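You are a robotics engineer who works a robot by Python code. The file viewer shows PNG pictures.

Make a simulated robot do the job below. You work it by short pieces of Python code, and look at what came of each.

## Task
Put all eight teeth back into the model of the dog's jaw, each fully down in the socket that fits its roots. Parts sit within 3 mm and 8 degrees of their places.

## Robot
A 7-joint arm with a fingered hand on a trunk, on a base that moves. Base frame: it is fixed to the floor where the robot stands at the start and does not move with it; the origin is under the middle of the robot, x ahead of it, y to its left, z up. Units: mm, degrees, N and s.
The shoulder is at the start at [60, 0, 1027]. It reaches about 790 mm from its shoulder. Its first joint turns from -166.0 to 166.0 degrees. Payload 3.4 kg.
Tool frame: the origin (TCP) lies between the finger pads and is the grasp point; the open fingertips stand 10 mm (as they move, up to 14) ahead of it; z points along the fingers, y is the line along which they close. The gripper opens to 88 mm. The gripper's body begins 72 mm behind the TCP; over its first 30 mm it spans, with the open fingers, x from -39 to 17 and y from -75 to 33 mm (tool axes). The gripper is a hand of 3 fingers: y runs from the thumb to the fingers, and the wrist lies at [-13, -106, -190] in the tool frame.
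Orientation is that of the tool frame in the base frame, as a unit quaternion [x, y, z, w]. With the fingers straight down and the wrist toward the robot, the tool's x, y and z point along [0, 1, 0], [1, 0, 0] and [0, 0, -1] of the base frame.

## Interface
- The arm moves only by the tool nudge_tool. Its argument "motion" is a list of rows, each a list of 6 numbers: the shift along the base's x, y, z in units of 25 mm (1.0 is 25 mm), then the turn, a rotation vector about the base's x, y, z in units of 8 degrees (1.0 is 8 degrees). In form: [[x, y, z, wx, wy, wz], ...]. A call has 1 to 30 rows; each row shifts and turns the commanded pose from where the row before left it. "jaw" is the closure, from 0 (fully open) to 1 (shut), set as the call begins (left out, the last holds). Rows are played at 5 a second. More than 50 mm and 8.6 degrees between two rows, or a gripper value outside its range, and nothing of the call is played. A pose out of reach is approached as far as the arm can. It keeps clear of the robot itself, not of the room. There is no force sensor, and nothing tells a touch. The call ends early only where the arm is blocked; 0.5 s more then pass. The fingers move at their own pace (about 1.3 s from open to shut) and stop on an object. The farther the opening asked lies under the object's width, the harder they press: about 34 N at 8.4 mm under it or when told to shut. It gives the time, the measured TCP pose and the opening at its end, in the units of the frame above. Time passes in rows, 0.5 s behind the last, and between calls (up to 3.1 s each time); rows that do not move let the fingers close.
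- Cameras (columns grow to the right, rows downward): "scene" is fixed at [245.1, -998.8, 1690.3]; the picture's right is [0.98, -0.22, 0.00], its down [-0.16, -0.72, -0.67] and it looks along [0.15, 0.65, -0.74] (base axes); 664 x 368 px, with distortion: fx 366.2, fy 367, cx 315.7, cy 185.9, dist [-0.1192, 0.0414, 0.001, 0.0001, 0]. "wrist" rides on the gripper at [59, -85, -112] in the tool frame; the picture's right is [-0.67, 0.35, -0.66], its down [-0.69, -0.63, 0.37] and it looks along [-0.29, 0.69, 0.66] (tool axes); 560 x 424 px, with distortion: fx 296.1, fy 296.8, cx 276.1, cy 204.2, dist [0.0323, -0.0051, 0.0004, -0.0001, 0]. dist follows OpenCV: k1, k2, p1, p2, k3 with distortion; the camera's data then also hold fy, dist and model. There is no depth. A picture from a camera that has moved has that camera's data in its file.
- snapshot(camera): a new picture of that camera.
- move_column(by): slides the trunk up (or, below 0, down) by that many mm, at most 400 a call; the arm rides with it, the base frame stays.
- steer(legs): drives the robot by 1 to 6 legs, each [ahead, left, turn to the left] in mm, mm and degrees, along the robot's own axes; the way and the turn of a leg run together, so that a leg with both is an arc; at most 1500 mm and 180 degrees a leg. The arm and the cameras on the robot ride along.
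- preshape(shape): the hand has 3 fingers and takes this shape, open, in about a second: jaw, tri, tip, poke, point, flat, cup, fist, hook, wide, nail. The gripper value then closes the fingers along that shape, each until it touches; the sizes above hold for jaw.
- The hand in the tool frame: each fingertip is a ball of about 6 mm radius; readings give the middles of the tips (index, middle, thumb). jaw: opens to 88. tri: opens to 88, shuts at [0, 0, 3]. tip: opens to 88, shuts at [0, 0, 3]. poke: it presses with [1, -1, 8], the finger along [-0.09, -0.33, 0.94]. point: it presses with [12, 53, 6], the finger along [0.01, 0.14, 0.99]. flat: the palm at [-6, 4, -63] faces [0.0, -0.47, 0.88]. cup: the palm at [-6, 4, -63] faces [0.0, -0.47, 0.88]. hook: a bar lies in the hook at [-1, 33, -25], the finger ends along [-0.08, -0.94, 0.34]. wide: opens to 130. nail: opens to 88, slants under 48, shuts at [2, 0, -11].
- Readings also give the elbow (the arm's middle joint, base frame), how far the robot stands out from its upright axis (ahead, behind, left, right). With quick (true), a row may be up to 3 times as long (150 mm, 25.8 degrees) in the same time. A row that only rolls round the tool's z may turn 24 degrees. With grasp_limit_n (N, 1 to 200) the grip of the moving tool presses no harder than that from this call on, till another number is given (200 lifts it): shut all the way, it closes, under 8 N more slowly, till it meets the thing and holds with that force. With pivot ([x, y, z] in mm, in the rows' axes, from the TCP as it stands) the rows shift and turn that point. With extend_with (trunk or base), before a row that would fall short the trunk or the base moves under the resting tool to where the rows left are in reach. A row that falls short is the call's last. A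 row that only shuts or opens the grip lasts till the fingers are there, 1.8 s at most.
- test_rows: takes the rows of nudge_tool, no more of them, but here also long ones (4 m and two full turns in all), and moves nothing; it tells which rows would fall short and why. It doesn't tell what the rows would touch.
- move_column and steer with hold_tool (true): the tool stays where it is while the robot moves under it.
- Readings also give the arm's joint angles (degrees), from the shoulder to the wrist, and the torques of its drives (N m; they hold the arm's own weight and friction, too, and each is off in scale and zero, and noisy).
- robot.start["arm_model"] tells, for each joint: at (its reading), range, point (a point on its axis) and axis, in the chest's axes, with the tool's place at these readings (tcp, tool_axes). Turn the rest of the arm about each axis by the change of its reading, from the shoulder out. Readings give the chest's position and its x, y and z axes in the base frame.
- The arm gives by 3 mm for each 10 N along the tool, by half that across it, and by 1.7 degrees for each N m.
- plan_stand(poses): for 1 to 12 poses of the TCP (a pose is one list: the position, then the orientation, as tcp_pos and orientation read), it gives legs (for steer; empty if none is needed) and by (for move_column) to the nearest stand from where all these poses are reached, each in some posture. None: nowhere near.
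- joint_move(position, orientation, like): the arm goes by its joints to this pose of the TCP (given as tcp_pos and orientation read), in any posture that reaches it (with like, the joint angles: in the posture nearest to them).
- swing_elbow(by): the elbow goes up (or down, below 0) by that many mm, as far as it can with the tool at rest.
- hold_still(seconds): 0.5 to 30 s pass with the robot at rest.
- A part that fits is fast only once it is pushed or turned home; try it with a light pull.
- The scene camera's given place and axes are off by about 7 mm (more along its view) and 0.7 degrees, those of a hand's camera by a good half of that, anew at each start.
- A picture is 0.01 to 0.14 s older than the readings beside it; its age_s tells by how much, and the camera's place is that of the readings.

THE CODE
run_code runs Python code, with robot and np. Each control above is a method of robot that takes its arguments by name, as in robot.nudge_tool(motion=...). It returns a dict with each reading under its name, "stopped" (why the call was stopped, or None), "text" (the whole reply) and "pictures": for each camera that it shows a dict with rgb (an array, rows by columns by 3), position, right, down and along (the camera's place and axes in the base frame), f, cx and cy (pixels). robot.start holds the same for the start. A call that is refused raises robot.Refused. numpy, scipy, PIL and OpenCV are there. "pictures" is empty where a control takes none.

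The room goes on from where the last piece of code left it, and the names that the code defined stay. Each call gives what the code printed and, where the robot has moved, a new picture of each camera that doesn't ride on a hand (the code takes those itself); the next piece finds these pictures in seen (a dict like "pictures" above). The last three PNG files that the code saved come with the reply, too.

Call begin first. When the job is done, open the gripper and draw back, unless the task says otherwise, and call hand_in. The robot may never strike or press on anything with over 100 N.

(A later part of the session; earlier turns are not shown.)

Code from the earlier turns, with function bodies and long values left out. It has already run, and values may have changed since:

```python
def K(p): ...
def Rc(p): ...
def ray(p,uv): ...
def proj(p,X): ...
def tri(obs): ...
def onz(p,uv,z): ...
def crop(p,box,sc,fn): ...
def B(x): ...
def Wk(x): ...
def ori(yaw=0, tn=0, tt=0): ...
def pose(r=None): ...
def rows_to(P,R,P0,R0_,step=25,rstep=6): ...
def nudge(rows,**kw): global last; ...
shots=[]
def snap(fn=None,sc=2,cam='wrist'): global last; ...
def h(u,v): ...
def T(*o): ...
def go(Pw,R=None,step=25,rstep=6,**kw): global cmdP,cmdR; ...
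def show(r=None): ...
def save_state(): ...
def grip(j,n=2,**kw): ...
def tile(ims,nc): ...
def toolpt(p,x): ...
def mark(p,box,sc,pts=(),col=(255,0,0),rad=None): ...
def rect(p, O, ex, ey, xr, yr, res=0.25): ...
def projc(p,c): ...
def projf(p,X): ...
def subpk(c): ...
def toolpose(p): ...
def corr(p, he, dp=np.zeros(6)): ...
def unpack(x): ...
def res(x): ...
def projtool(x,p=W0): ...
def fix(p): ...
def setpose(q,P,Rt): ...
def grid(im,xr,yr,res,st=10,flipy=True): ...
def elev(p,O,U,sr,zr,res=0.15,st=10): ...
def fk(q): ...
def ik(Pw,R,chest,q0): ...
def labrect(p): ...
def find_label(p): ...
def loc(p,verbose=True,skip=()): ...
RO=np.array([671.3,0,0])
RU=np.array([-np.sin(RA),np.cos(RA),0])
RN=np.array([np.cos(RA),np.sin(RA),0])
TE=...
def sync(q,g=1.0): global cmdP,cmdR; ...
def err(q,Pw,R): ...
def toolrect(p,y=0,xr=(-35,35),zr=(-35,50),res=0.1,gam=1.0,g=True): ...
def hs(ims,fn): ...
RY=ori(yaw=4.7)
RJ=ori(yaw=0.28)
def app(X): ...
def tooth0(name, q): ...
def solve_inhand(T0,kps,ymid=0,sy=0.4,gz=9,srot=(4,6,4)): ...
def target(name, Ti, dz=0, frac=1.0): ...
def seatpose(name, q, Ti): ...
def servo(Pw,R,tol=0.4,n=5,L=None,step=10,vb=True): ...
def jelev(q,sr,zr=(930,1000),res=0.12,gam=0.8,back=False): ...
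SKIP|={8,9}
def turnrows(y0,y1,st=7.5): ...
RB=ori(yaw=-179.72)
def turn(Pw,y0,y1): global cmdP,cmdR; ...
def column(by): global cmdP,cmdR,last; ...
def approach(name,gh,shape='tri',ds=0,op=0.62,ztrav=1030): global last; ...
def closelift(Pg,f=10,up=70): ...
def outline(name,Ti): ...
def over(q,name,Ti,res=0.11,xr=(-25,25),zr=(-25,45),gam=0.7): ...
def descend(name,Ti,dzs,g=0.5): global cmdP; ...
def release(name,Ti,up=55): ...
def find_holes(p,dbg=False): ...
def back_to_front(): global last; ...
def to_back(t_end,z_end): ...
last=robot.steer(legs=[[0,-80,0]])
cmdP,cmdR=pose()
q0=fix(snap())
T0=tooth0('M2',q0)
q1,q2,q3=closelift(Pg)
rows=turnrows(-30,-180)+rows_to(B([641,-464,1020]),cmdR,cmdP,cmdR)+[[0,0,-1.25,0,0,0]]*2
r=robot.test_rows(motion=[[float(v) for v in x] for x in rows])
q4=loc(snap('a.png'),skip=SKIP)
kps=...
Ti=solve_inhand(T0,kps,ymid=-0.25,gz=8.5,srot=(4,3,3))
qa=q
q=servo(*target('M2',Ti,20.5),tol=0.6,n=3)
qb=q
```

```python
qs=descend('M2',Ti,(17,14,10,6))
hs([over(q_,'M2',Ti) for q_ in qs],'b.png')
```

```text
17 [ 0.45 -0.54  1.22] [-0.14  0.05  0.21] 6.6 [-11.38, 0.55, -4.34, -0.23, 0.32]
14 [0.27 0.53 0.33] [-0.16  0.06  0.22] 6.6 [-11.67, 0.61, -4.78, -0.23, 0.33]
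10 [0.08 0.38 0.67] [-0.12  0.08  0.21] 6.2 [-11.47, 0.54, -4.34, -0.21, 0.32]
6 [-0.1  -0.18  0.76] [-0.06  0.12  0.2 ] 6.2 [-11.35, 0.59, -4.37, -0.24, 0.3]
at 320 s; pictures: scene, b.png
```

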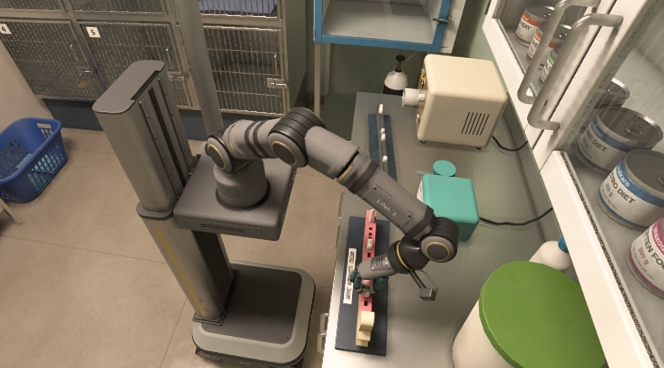

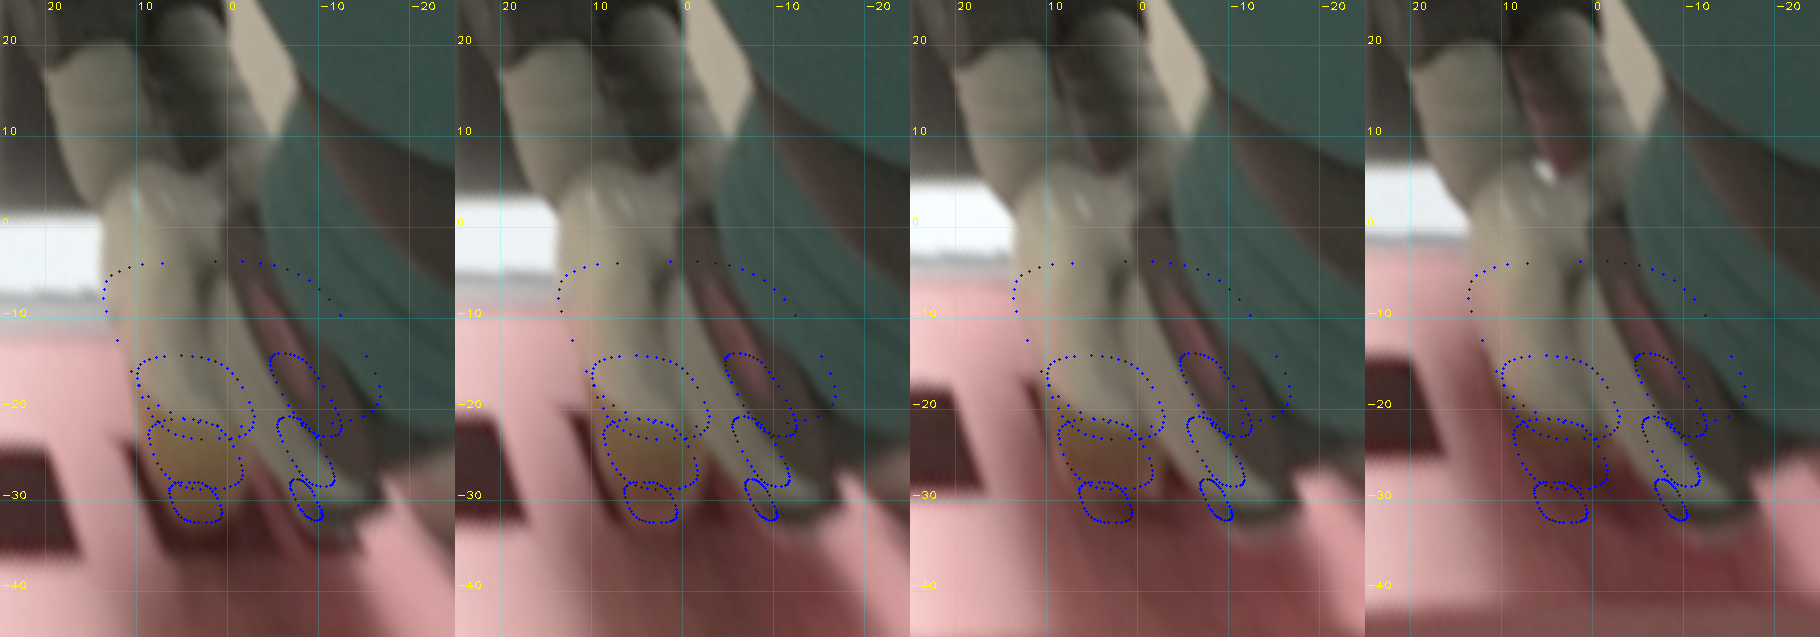

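```python
qs=descend('M2',Ti,(2.5,0,-2.3))
hs([over(q_,'M2',Ti) for q_ in qs],'b.png')
release('M2',Ti); SKIP.discard(7)
```

```text
2.5 [ 0.   -0.5   0.84] [-0.11  0.08  0.26] 7.7 [-11.47, 0.7, -4.34, -0.2, 0.34]
0 [ 0.19 -1.02  0.85] [-0.08  0.09  0.22] 7.8 [-11.47, 0.47, -4.38, -0.19, 0.29]
-2.3 [ 0.57 -0.63  1.78] [-0.13  0.07  0.2 ] 8.0 [-10.66, 0.73, -4.46, 0.0, -0.01]
loc [ 641.   -464.67 1012.66] vs reading [-0.45  0.38 -0.22] [-0.02  0.   -0.04] sd [0.2  0.12 0.31] rms px 0.01 [12, 6, 2] []
at 326 s; pictures: scene, b.png, a.png, c.png
```

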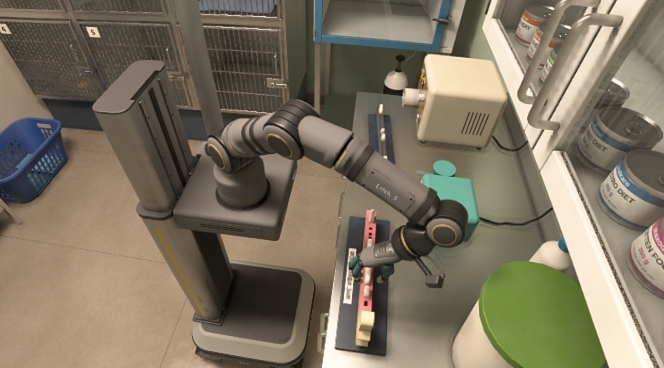

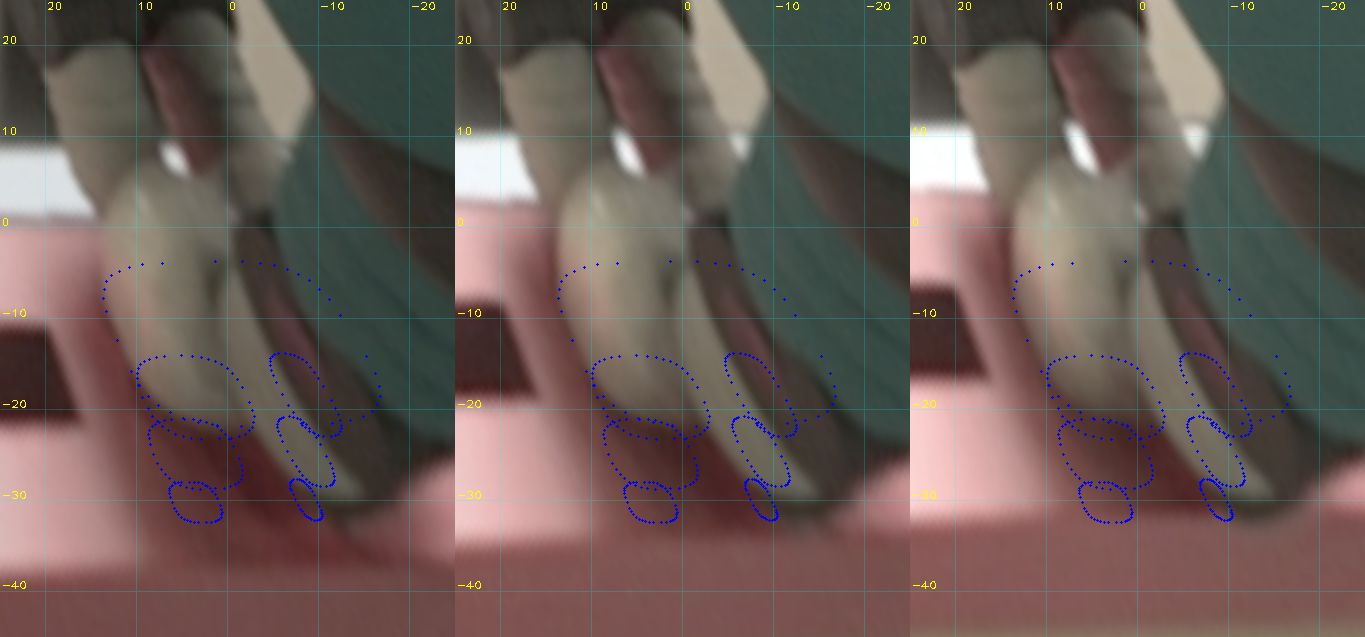

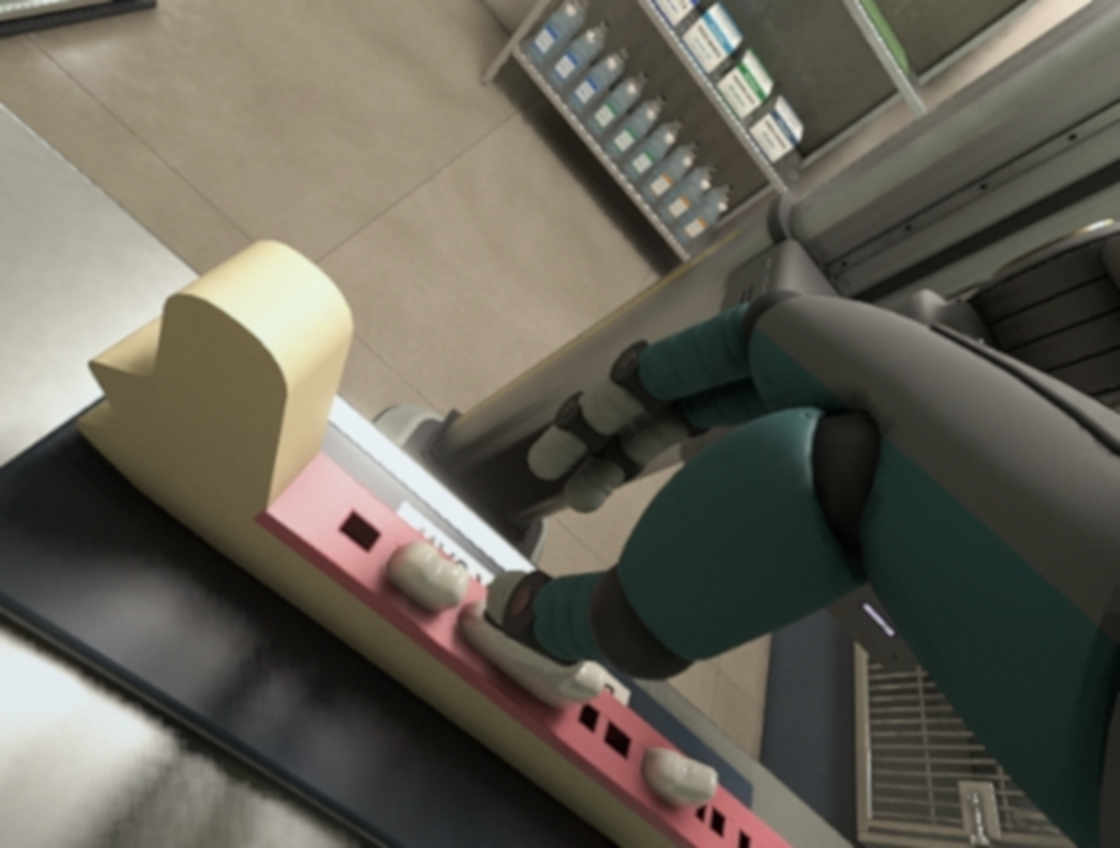

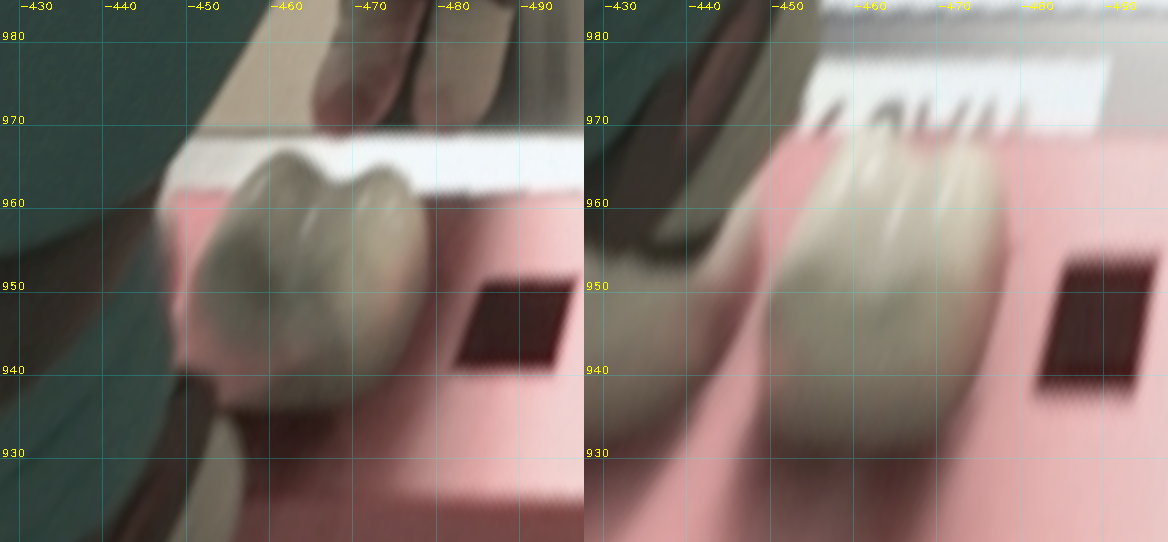

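```python
go([641,-464,1060],RB); go([610,-400,1060],RB); turn([610,-400,1060],-180,-60); go([610,-400,1130],ori(yaw=-40)); column(-80)
go([610,-330,1050],ori()); last=robot.swing_elbow(by=100); show()
last=robot.steer(legs=[[-20,110,0]]); cmdP,cmdR=pose(); print(Wk(last['chest position']),last['robot x, y, heading']); show()
sync(fix(snap()))
go([620,-100,1050],ori())
Pg,q0=approach('P4',9.5); T0=tooth0('P4',q0); print(T0[0])
hs([over(q0,'P4',T0)],'b.png')
```

```text
t 332.8 W [ 611.71 -401.57 1060.2 ] err [ 1.71 -1.57  0.2 ] roterr [-0.05  0.1  -0.31] grip 27.4 stop None q [34.1, -11.0, 12.1, 129.3, -35.1, 36.9, 63.0]
t 336.0 W [ 611.13 -400.61 1052.5 ] err [ 1.13 -0.61  2.5 ] roterr [-0.35 -0.11 -0.42] grip 27.4 stop None q [26.2, -18.1, -1.8, 122.6, -13.3, 39.7, 20.2]
t 338.3 W [ 611.31 -330.83 1049.3 ] err [ 1.31 -0.83 -0.7 ] roterr [-0.25  0.03 -0.4 ] grip 27.4 stop None q [3.4, -23.1, -21.5, 125.1, 9.3, 42.9, -30.1]
[ 212.38 -107.58 1028.  ] [159.7, -177.7, -20.6]
t 339.8 W [ 590.84 -221.1  1051.6 ] err [0. 0. 0.] roterr [0. 0. 0.] grip 27.4 stop None q [3.5, -23.3, -21.5, 125.2, 9.3, 42.9, -30.0]
(array([ 0.83,  0.3 , 32.26]), array([-0.17,  0.05,  0.03]))
(array([-0.3 , -0.84,  9.22]), array([ 0.19,  0.13, -0.  ]))
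(array([ 0.55, -0.48,  0.12]), array([ 0.16,  0.22, -0.04])) [[7.3, 22.7, 2.6], [-8.4, 22.8, 4.2], [0.0, -23.0, 1.9]]
t 350.1 W [651.88 233.22 939.9 ] err [-0.22 -0.29  0.2 ] roterr [ 0.18  0.29 -0.01] grip 33.6 stop None q [-16.9, 28.4, 39.7, 96.4, -62.1, 49.5, 83.0]
[ 0.49 -0.47 12.32]
at 350 s; pictures: scene, b.png
```

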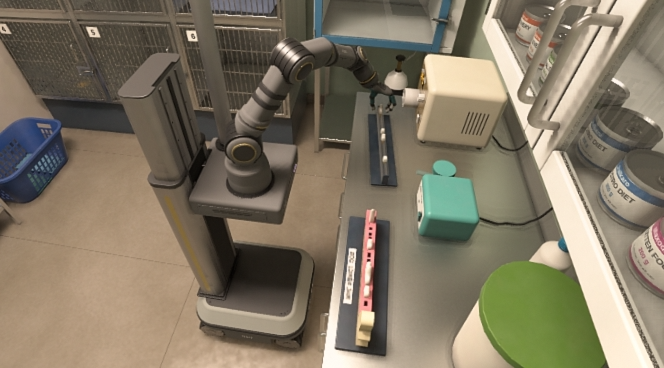

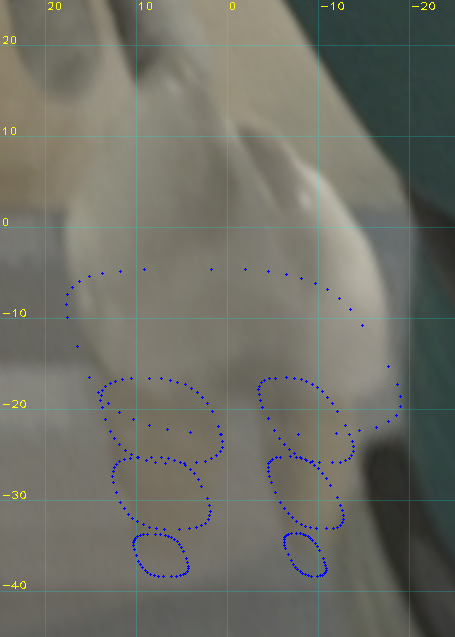

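```python
q1,q2,q3=closelift(Pg,up=80)
go([640,150,1050],RY); go([641,-373,1050],RJ); go([641,-373,1015],RJ,step=12); show(); q4=loc(snap('a.png'),skip=SKIP); sync(q4); print(last['fingertips'])
hs([over(q_,'P4',T0) for q_ in (q0,q1,q3,q4)],'b.png')
```

```text
11.3 [[7.6, 10.5, 2.1], [-7.8, 10.5, 3.3], [-0.4, -10.6, 1.8]]
11.2 [[7.6, 10.5, 2.1], [-7.8, 10.5, 3.3], [-0.4, -10.6, 1.8]]
10.7 [[7.6, 10.5, 2.1], [-7.2, 10.1, 2.4], [-0.4, -10.6, 1.8]]
t 364.8 W [ 640.07 -373.73 1014.3 ] err [-0.93 -0.73 -0.7 ] roterr [ 0.06 -0.32  0.3 ] grip 11.6 stop None q [18.2, 11.5, -32.6, 100.3, 44.0, 51.9, -71.4]
loc [ 640.04 -373.64 1014.11] vs reading [-0.07 -0.14 -0.48] [-0.   -0.01 -0.05] sd [0.15 0.1  0.14] rms px 0.03 [6, 7, 3, 1, 2] [0, 1, 2, 3, 4]
[[7.6, 10.5, 2.1], [-7.2, 10.1, 2.4], [-0.4, -10.6, 1.8]]
at 365 s; pictures: scene, a.png, b.png
```

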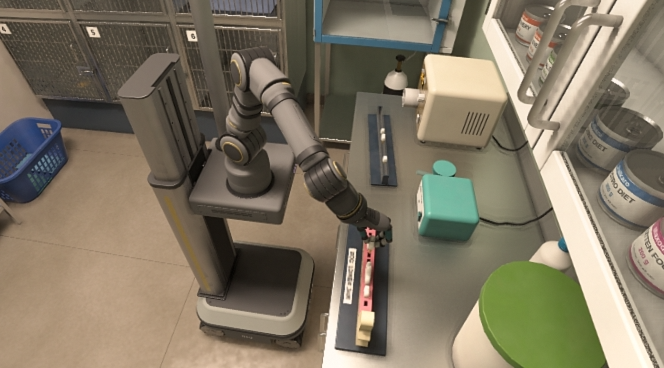

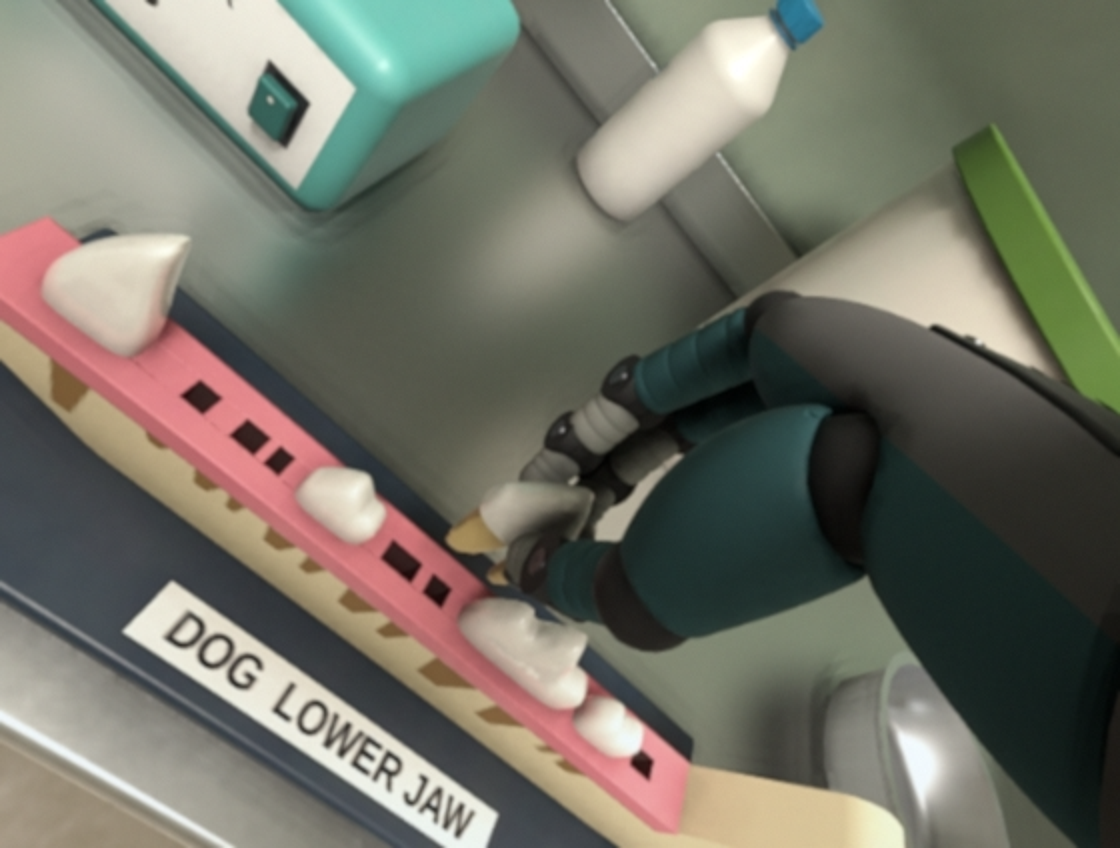

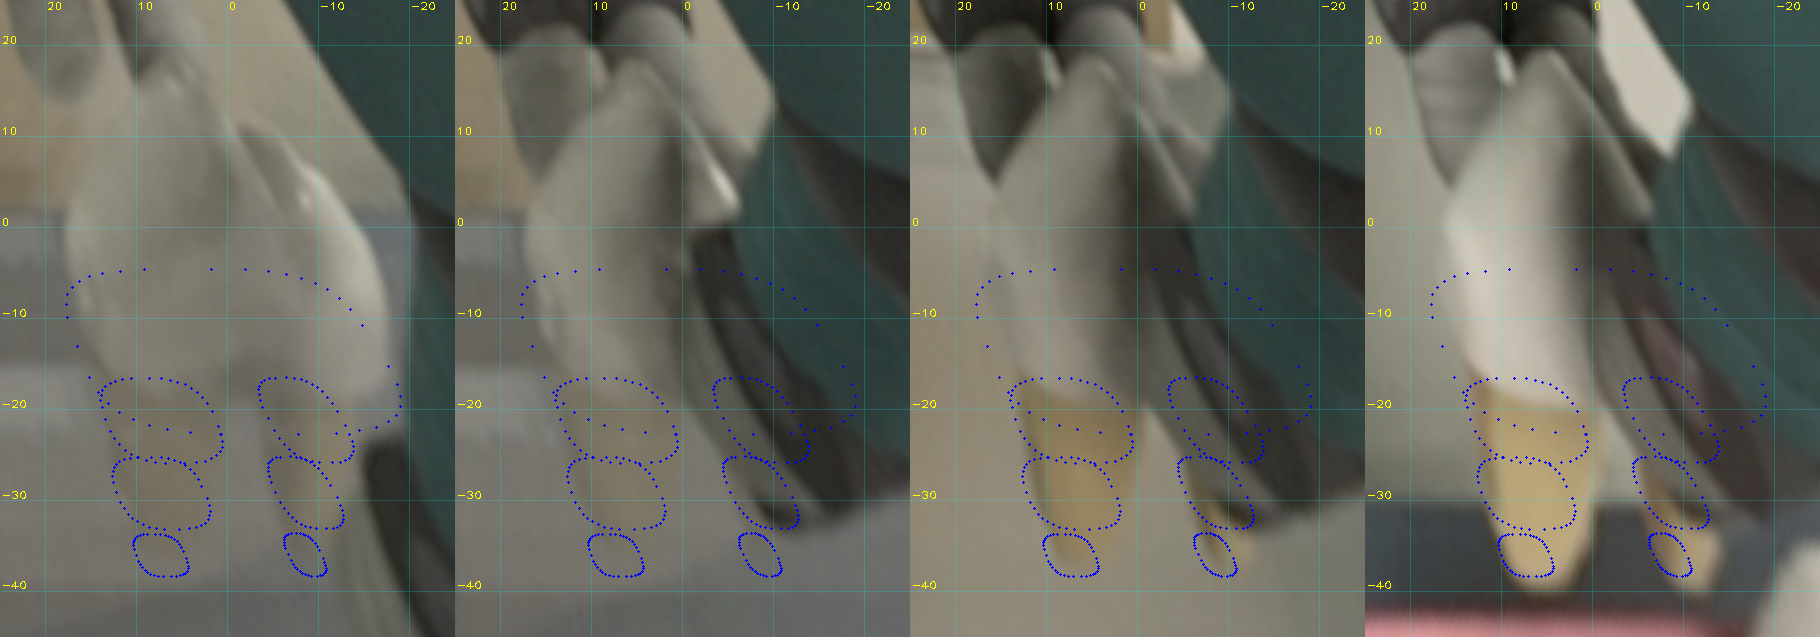

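```python
TE['P4']['roots']=[(241.5,6,24.5),(225.7,4,24.5)]
kps=[([1.3,0,28],(1.0,1.5),(1.2,1.0)),([7.2,0,-24.5],(-.7,.7),(.4,.7)),([-8.6,0,-24.5],(-1.3,.4),(.5,.7)),([16,0,6],(-1.3,0),(.4,99)),([5,6,0],(0,2.4),(99,.6))]
Ti=solve_inhand(T0,kps,ymid=-0.1,gz=9.5,srot=(4,4,3))
q=servo(*target('P4',Ti,31),n=2); qa=q
q=servo(*target('P4',Ti,26.5),tol=0.6,n=3); qb=q; print(seatpose('P4',q,Ti),last['grip_width']); show()
hs([over(q_,'P4',Ti,zr=(-25,50)) for q_ in (q4,qa,qb)],'b.png')
```

```text
shift [-1.27  0.52 -1.1 ] rot [1.31 0.75 0.37] sd [0.45 0.38 0.7  0.68 0.86 1.41] res [-1.53  0.66 -0.67  0.19  0.41  0.06  0.91  0.02 -0.01 -0.72  0.29 -0.42 -0.55  0.33  0.19  0.12]
  servo [-0.34  1.66  0.24] [ 0.09  0.47 -0.12]
  servo [0.02 0.93 0.37] [-0.14 -0.19 -0.07]
  servo [ 1.11 -0.26 -0.54] [ 0.16 -0.21 -0.05]
  servo [-0.58 -0.61 -0.4 ] [ 0.21 -0.24 -0.11]
  servo [-0.19 -0.54  0.14] [-0.4   0.16 -0.12]
(array([[-0.28, -0.79, 26.6 ],
       [-0.31, -0.79, 26.71]]), array([-0.4 ,  0.16, -0.12])) 11.6
t 368.0 W [ 641.44 -373.95  984.5 ] err [ 0.24 -0.89  0.57] roterr [-0.48  0.17 -0.19] grip 11.6 stop None q [19.2, 12.8, -31.2, 104.6, 48.6, 46.9, -77.5]
at 368 s; pictures: scene, b.png
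```

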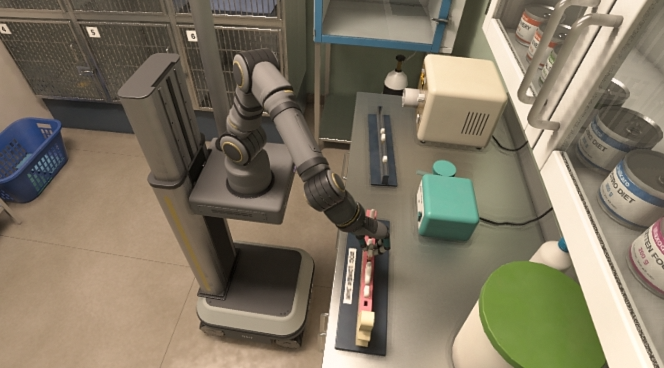

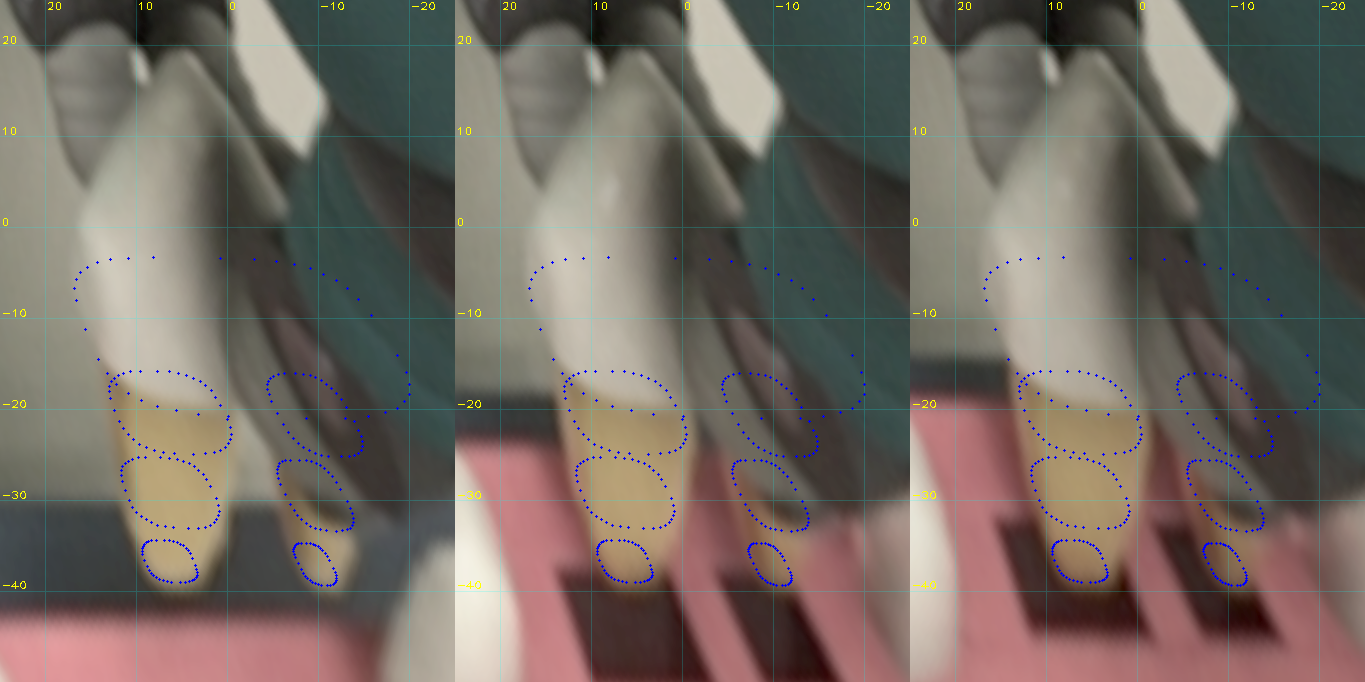

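```python
cmdP=cmdP+B([-0.2,-0.7,0])
qs=descend('P4',Ti,(23,19,14,9))
hs([over(q_,'P4',Ti) for q_ in qs],'b.png')
```

```text
23 [-0.06  0.91 -0.52] [-0.44  0.2  -0.16] 11.6 [-7.71, -0.56, -5.01, 0.43, -0.1]
19 [0.31 0.37 0.09] [-0.39  0.18 -0.13] 11.5 [-7.15, -0.62, -5.05, 0.4, -0.09]
14 [-0.5  -0.6  -0.33] [-0.41  0.18 -0.14] 11.2 [-6.93, -0.57, -4.94, 0.38, -0.12]
9 [ 0.57 -0.32  0.37] [-0.4   0.21 -0.16] 11.2 [-7.08, -0.54, -5.07, 0.39, -0.12]
at 371 s; pictures: scene, b.png
```

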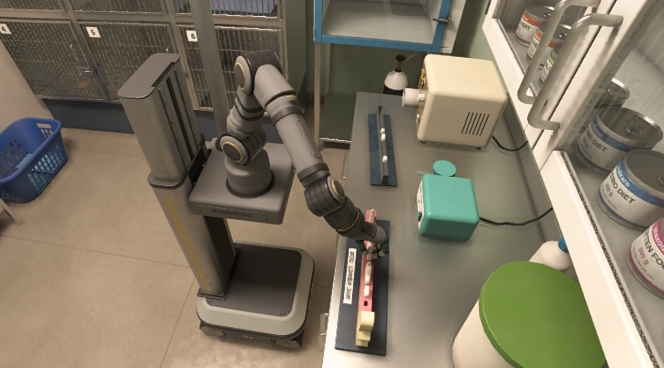

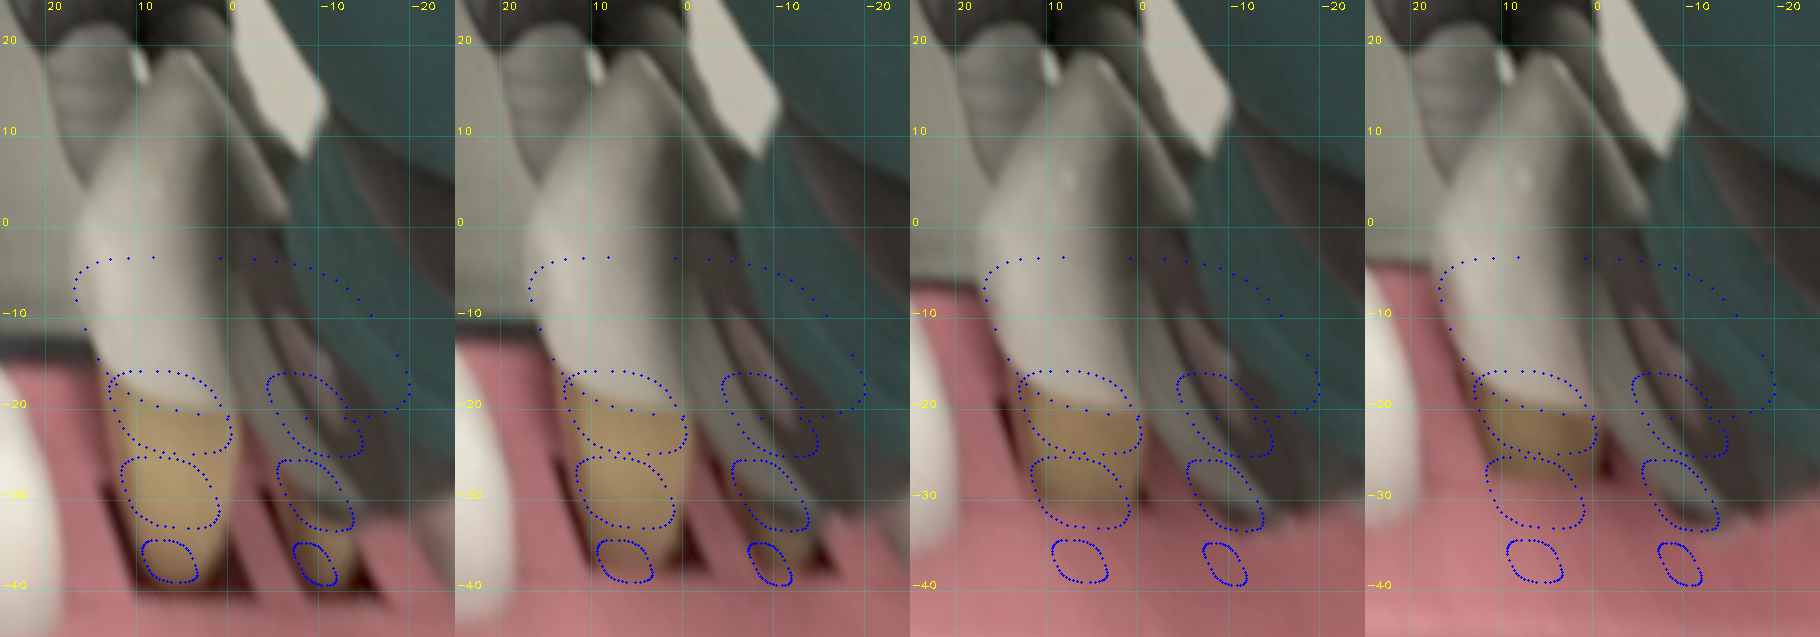

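```python
qs=descend('P4',Ti,(4,0.5,-2.2))
hs([over(q_,'P4',Ti) for q_ in qs],'b.png')
release('P4',Ti)
```

```text
4 [-0.1   0.   -0.13] [-0.41  0.2  -0.09] 11.0 [-7.38, -0.9, -5.05, 0.3, -0.01]
0.5 [-0.01  0.39 -0.74] [-0.37  0.19 -0.13] 10.5 [-7.36, -0.58, -4.89, 0.38, -0.04]
-2.2 [-0.34  0.38  0.67] [-0.4   0.12 -0.09] 10.5 [-6.16, -0.57, -3.74, 0.15, 0.02]
loc [ 640.52 -373.31 1011.55] vs reading [-0.38  0.37 -0.96] [0.05 0.01 0.01] sd [0.23 0.11 0.2 ] rms px 0.04 [3, 1, 2] [0, 1, 2, 3, 4]
at 378 s; pictures: scene, b.png, a.png, c.png
```

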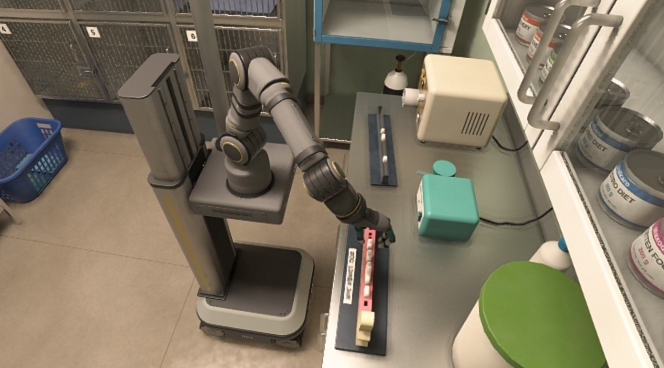

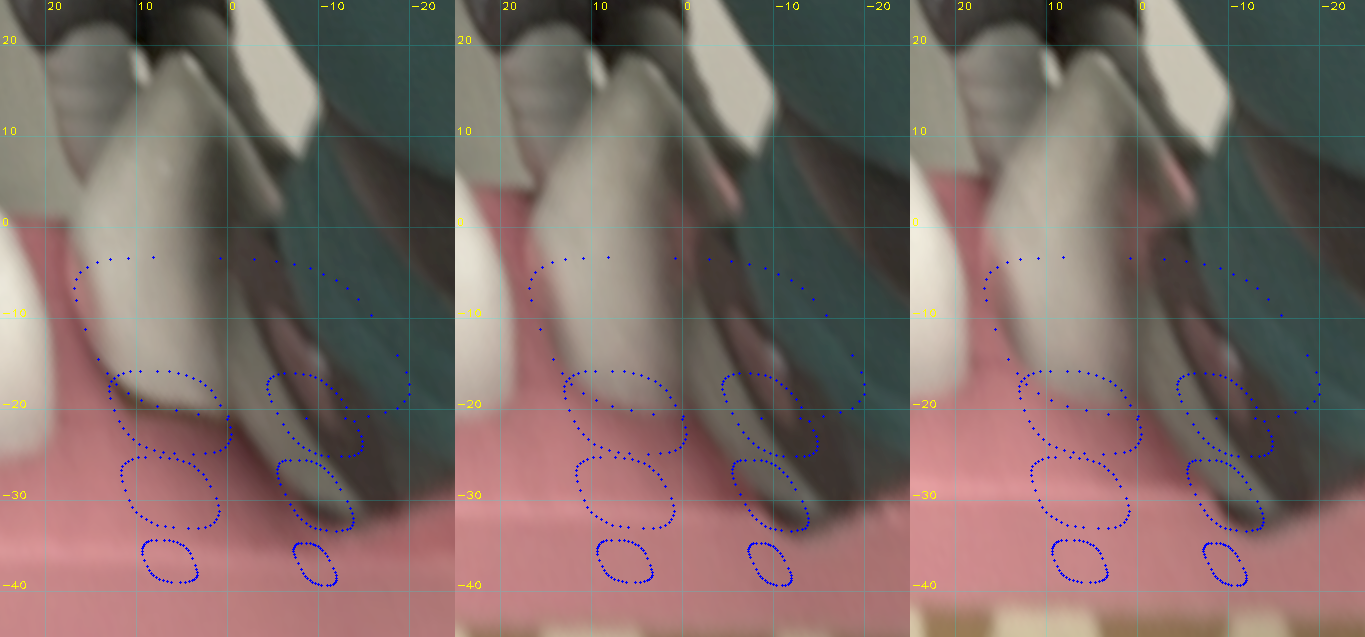

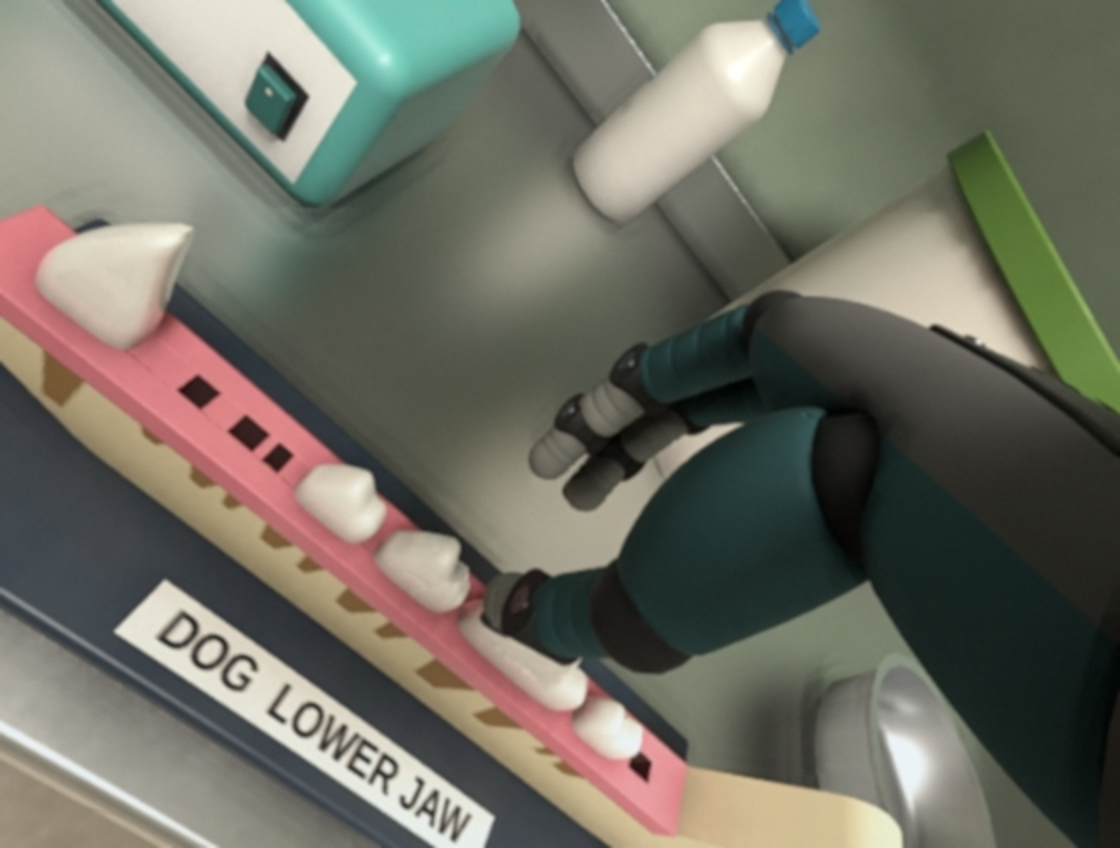

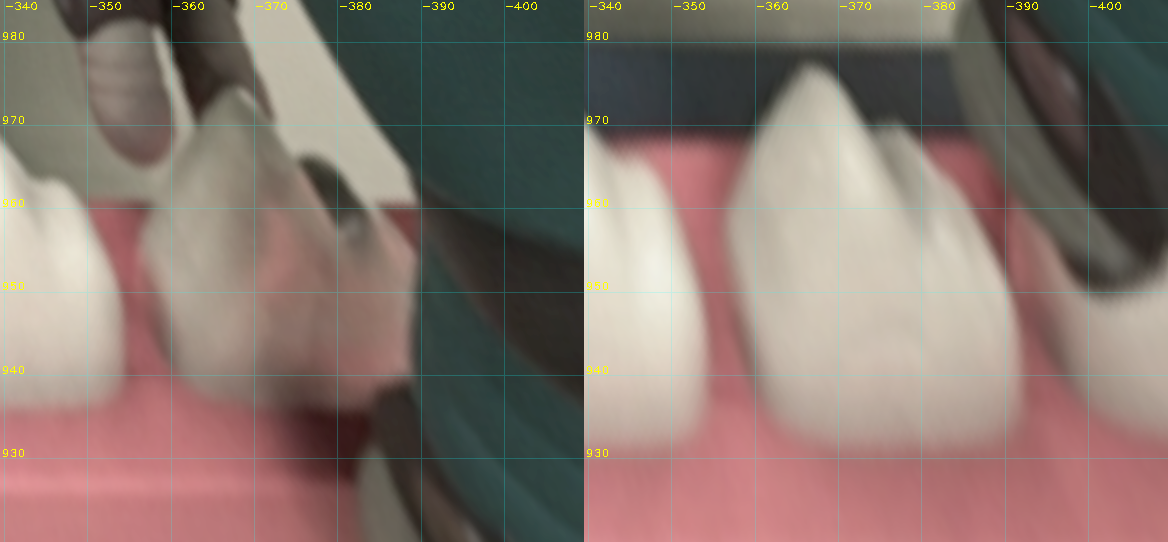

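```python
go([630,-373,1045],ori()); go([620,-100,1045],ori()); ims=[]
for nm in ('M3','P1'):
    s0=TE[nm]['s']; P=RO+RU*(s0-61.5)-RN*62
    go(P+[0,0,1000],RY); go(P+[0,0,945],RY,step=15); show(); q=fix(snap()); sync(q,0.6); print((Wk(q['position'])-RO)@RU)
    im=elev(q,RO,RU,(s0-15,s0+15),(905,952),0.06); ims+=[im,im[:,::-1]]
    go(P+[0,0,1000],RY)
hs(ims,'b.png')
```

```text
t 384.9 W [616.07 -83.46 944.4 ] err [ 0.22 -1.24 -0.6 ] roterr [ 0.    0.   -0.08] grip 25.7 stop None q [3.4, -14.4, 3.6, 140.3, 10.7, 17.5, -12.9]
-16.7813162865622
t 389.1 W [604.68  51.56 945.6 ] err [-0.4   2.72  0.6 ] roterr [-0.06 -0.1   0.08] grip 25.7 stop None q [22.4, -13.6, 49.4, 134.6, -12.8, 20.9, 35.9]
117.50948626895347
at 390 s; pictures: scene, b.png
```

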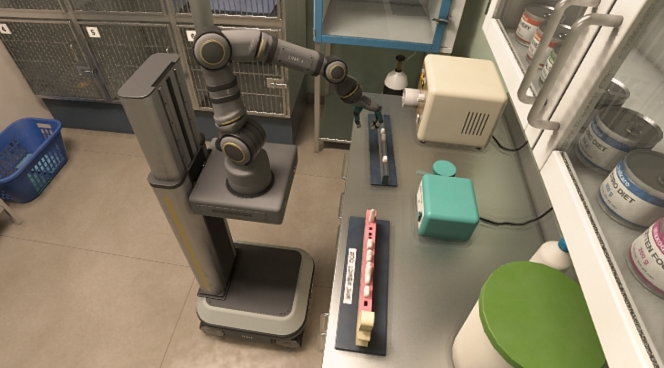

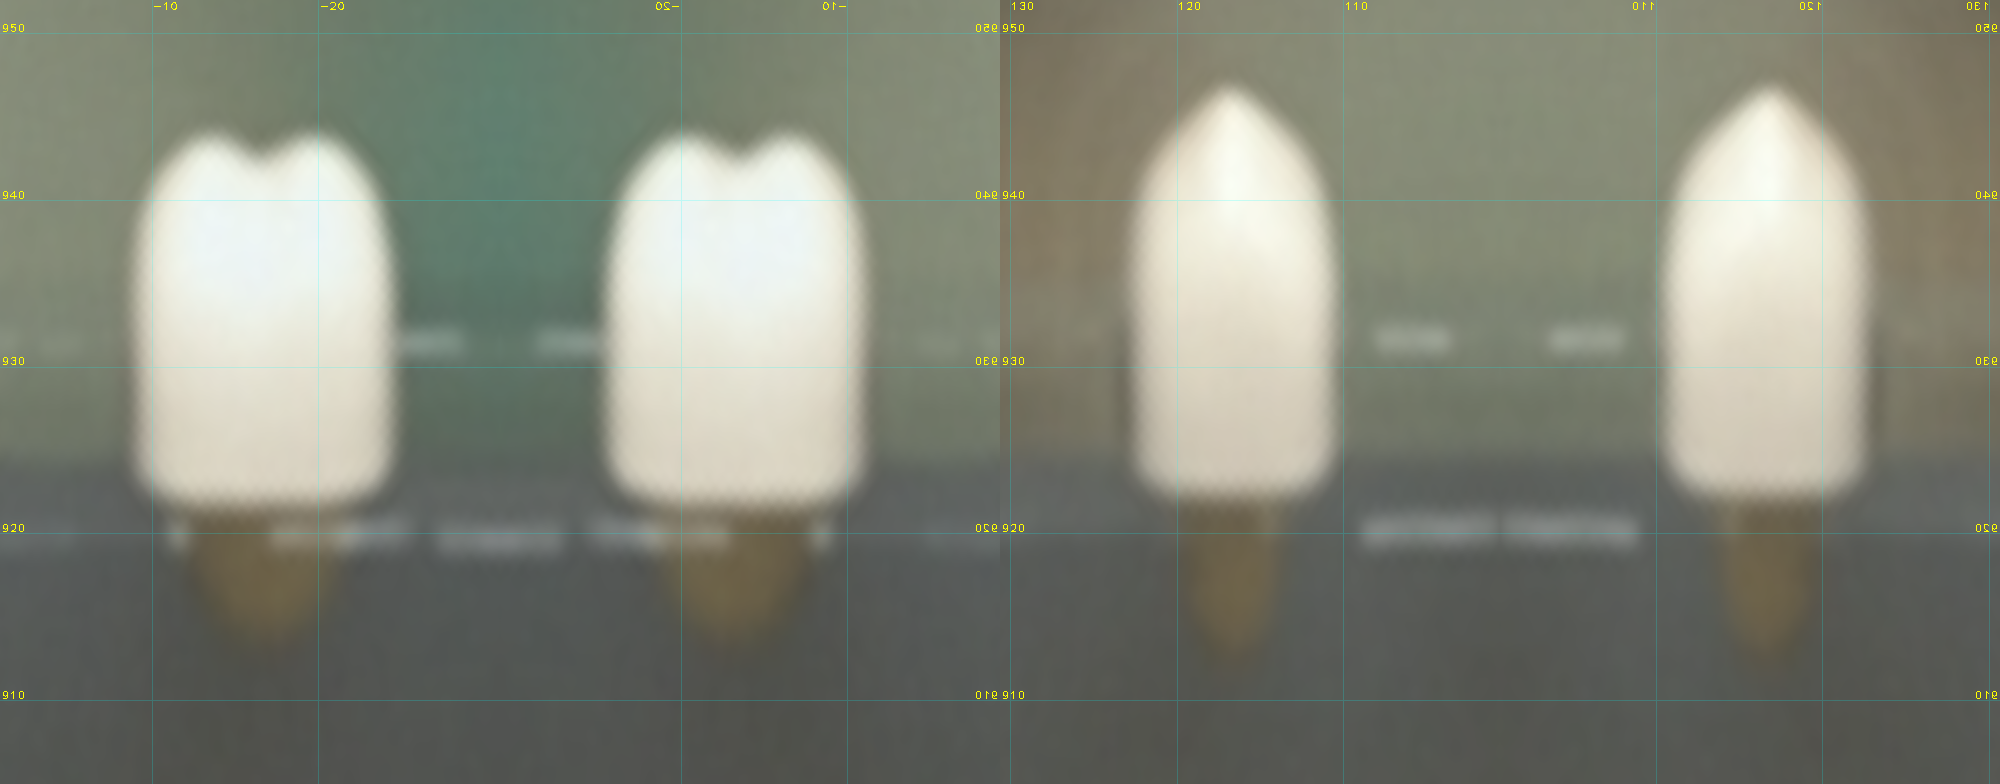

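```python
TE['M3']['s']=-16.4; TE['M3']['roots']=[(-16.4,5,12.5)]; TE['P1']['s']=116.3; TE['P1']['roots']=[(116.3,3.3,14.5)]
TE['P2']['s']=84.9; TE['P2']['roots']=[(89.2,3.8,18.5),(78.7,2.3,18.5)]
Pg,q0=approach('P2',8.5,shape='tip',ds=0.3,ztrav=1005); T0=tooth0('P2',q0); print(T0[0])
hs([over(q0,'P2',T0)],'b.png'); crop(q0,(0,0,560,424),2,'a.png')
```

```text
(array([-1.34,  0.04, 25.72]), array([0.03, 0.04, 0.04]))
(array([ 0.98, -0.31,  9.96]), array([-0.02, -0.05,  0.07]))
(array([-0.94, -0.33, -0.06]), array([ 0.03,  0.01, -0.02])) [[0.0, 23.5, 2.9], [-8.2, -1.6, -40.1], [-0.4, -23.6, 1.7]]
t 397.6 W [663.04  86.1  938.8 ] err [-1.28  1.18  0.1 ] roterr [ 0.    0.   -0.01] grip 33.7 stop None q [16.0, 9.4, 48.8, 119.6, -51.2, 29.2, 66.6]
[-0.06  0.97 11.14]
at 398 s; pictures: scene, b.png, a.png
```

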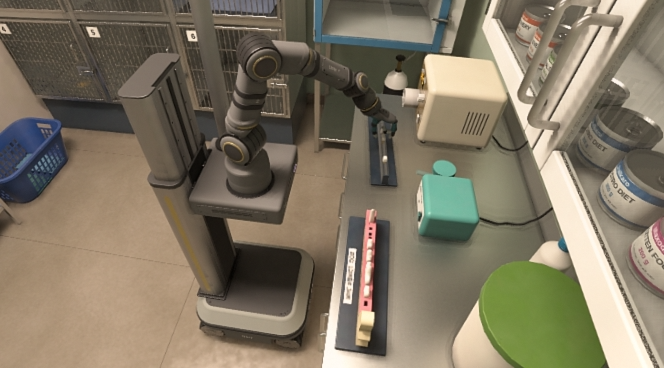

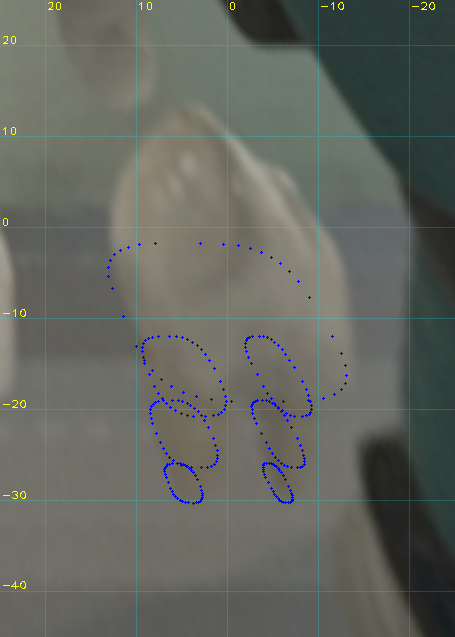

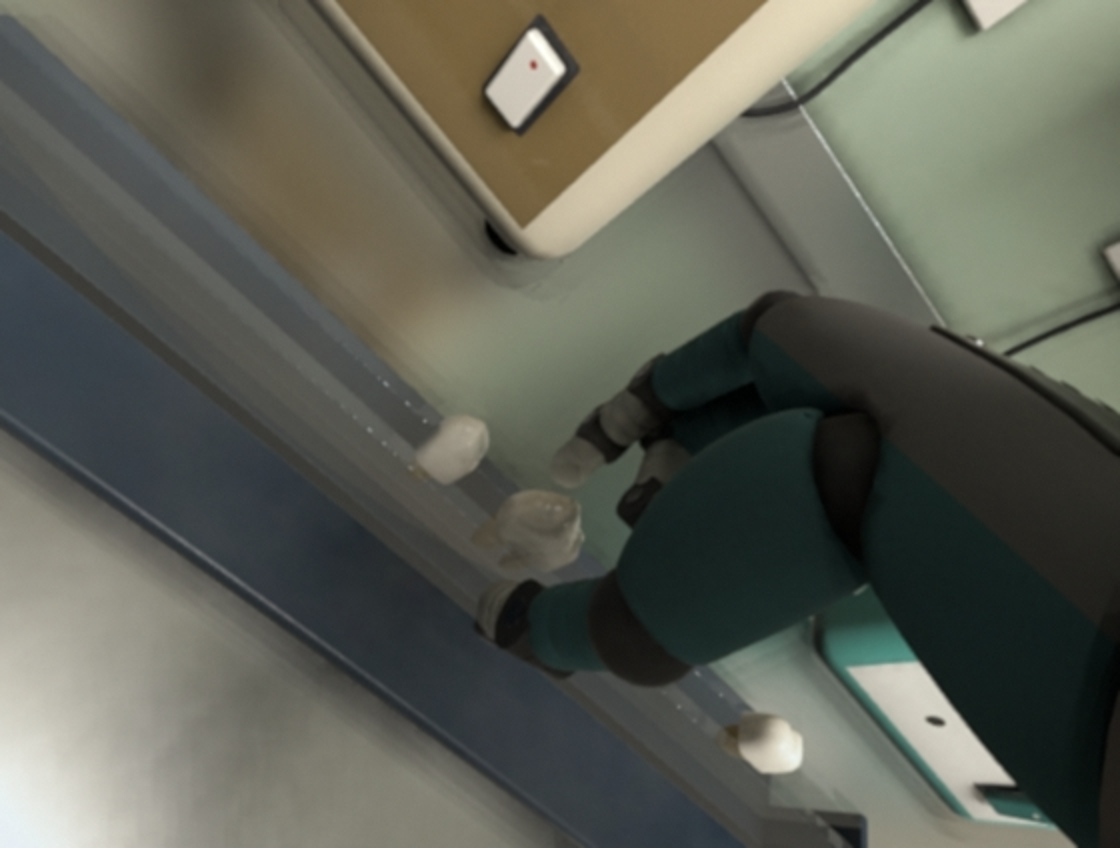

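```python
def close1(Pg,f=6):
    grip(0.83,3); print(last['grip_width'],last['fingertips']); grip(0.95,8,grasp_limit_n=f); q1=fix(snap()); print(last['grip_width'],last['fingertips'])
    go(Pg+[0,0,7],RY,step=3.5); q2=fix(snap()); print(last['grip_width'],last['fingertips'])
    nudge([[0]*6]*10); q3=fix(snap()); print(last['grip_width'],last['fingertips'])
    return q1,q2,q3
q1,q2,q3=close1(Pg)
hs([over(q_,'P2',T0) for q_ in (q0,q1,q2,q3)],'b.png')
```

```text
15.5 [[-0.1, 14.2, 4.2], [-6.8, -3.8, -41.9], [-0.1, -13.8, 3.3]]
8.9 [[1.6, 10.7, 4.1], [-7.1, -2.1, -49.2], [-0.8, -9.8, 1.3]]
8.9 [[1.6, 10.7, 4.1], [-7.1, -2.1, -49.2], [-0.8, -9.8, 1.3]]
7.1 [[1.6, 10.7, 4.1], [-7.1, -2.1, -49.2], [1.1, -10.9, 2.3]]
at 406 s; pictures: scene, b.png
```

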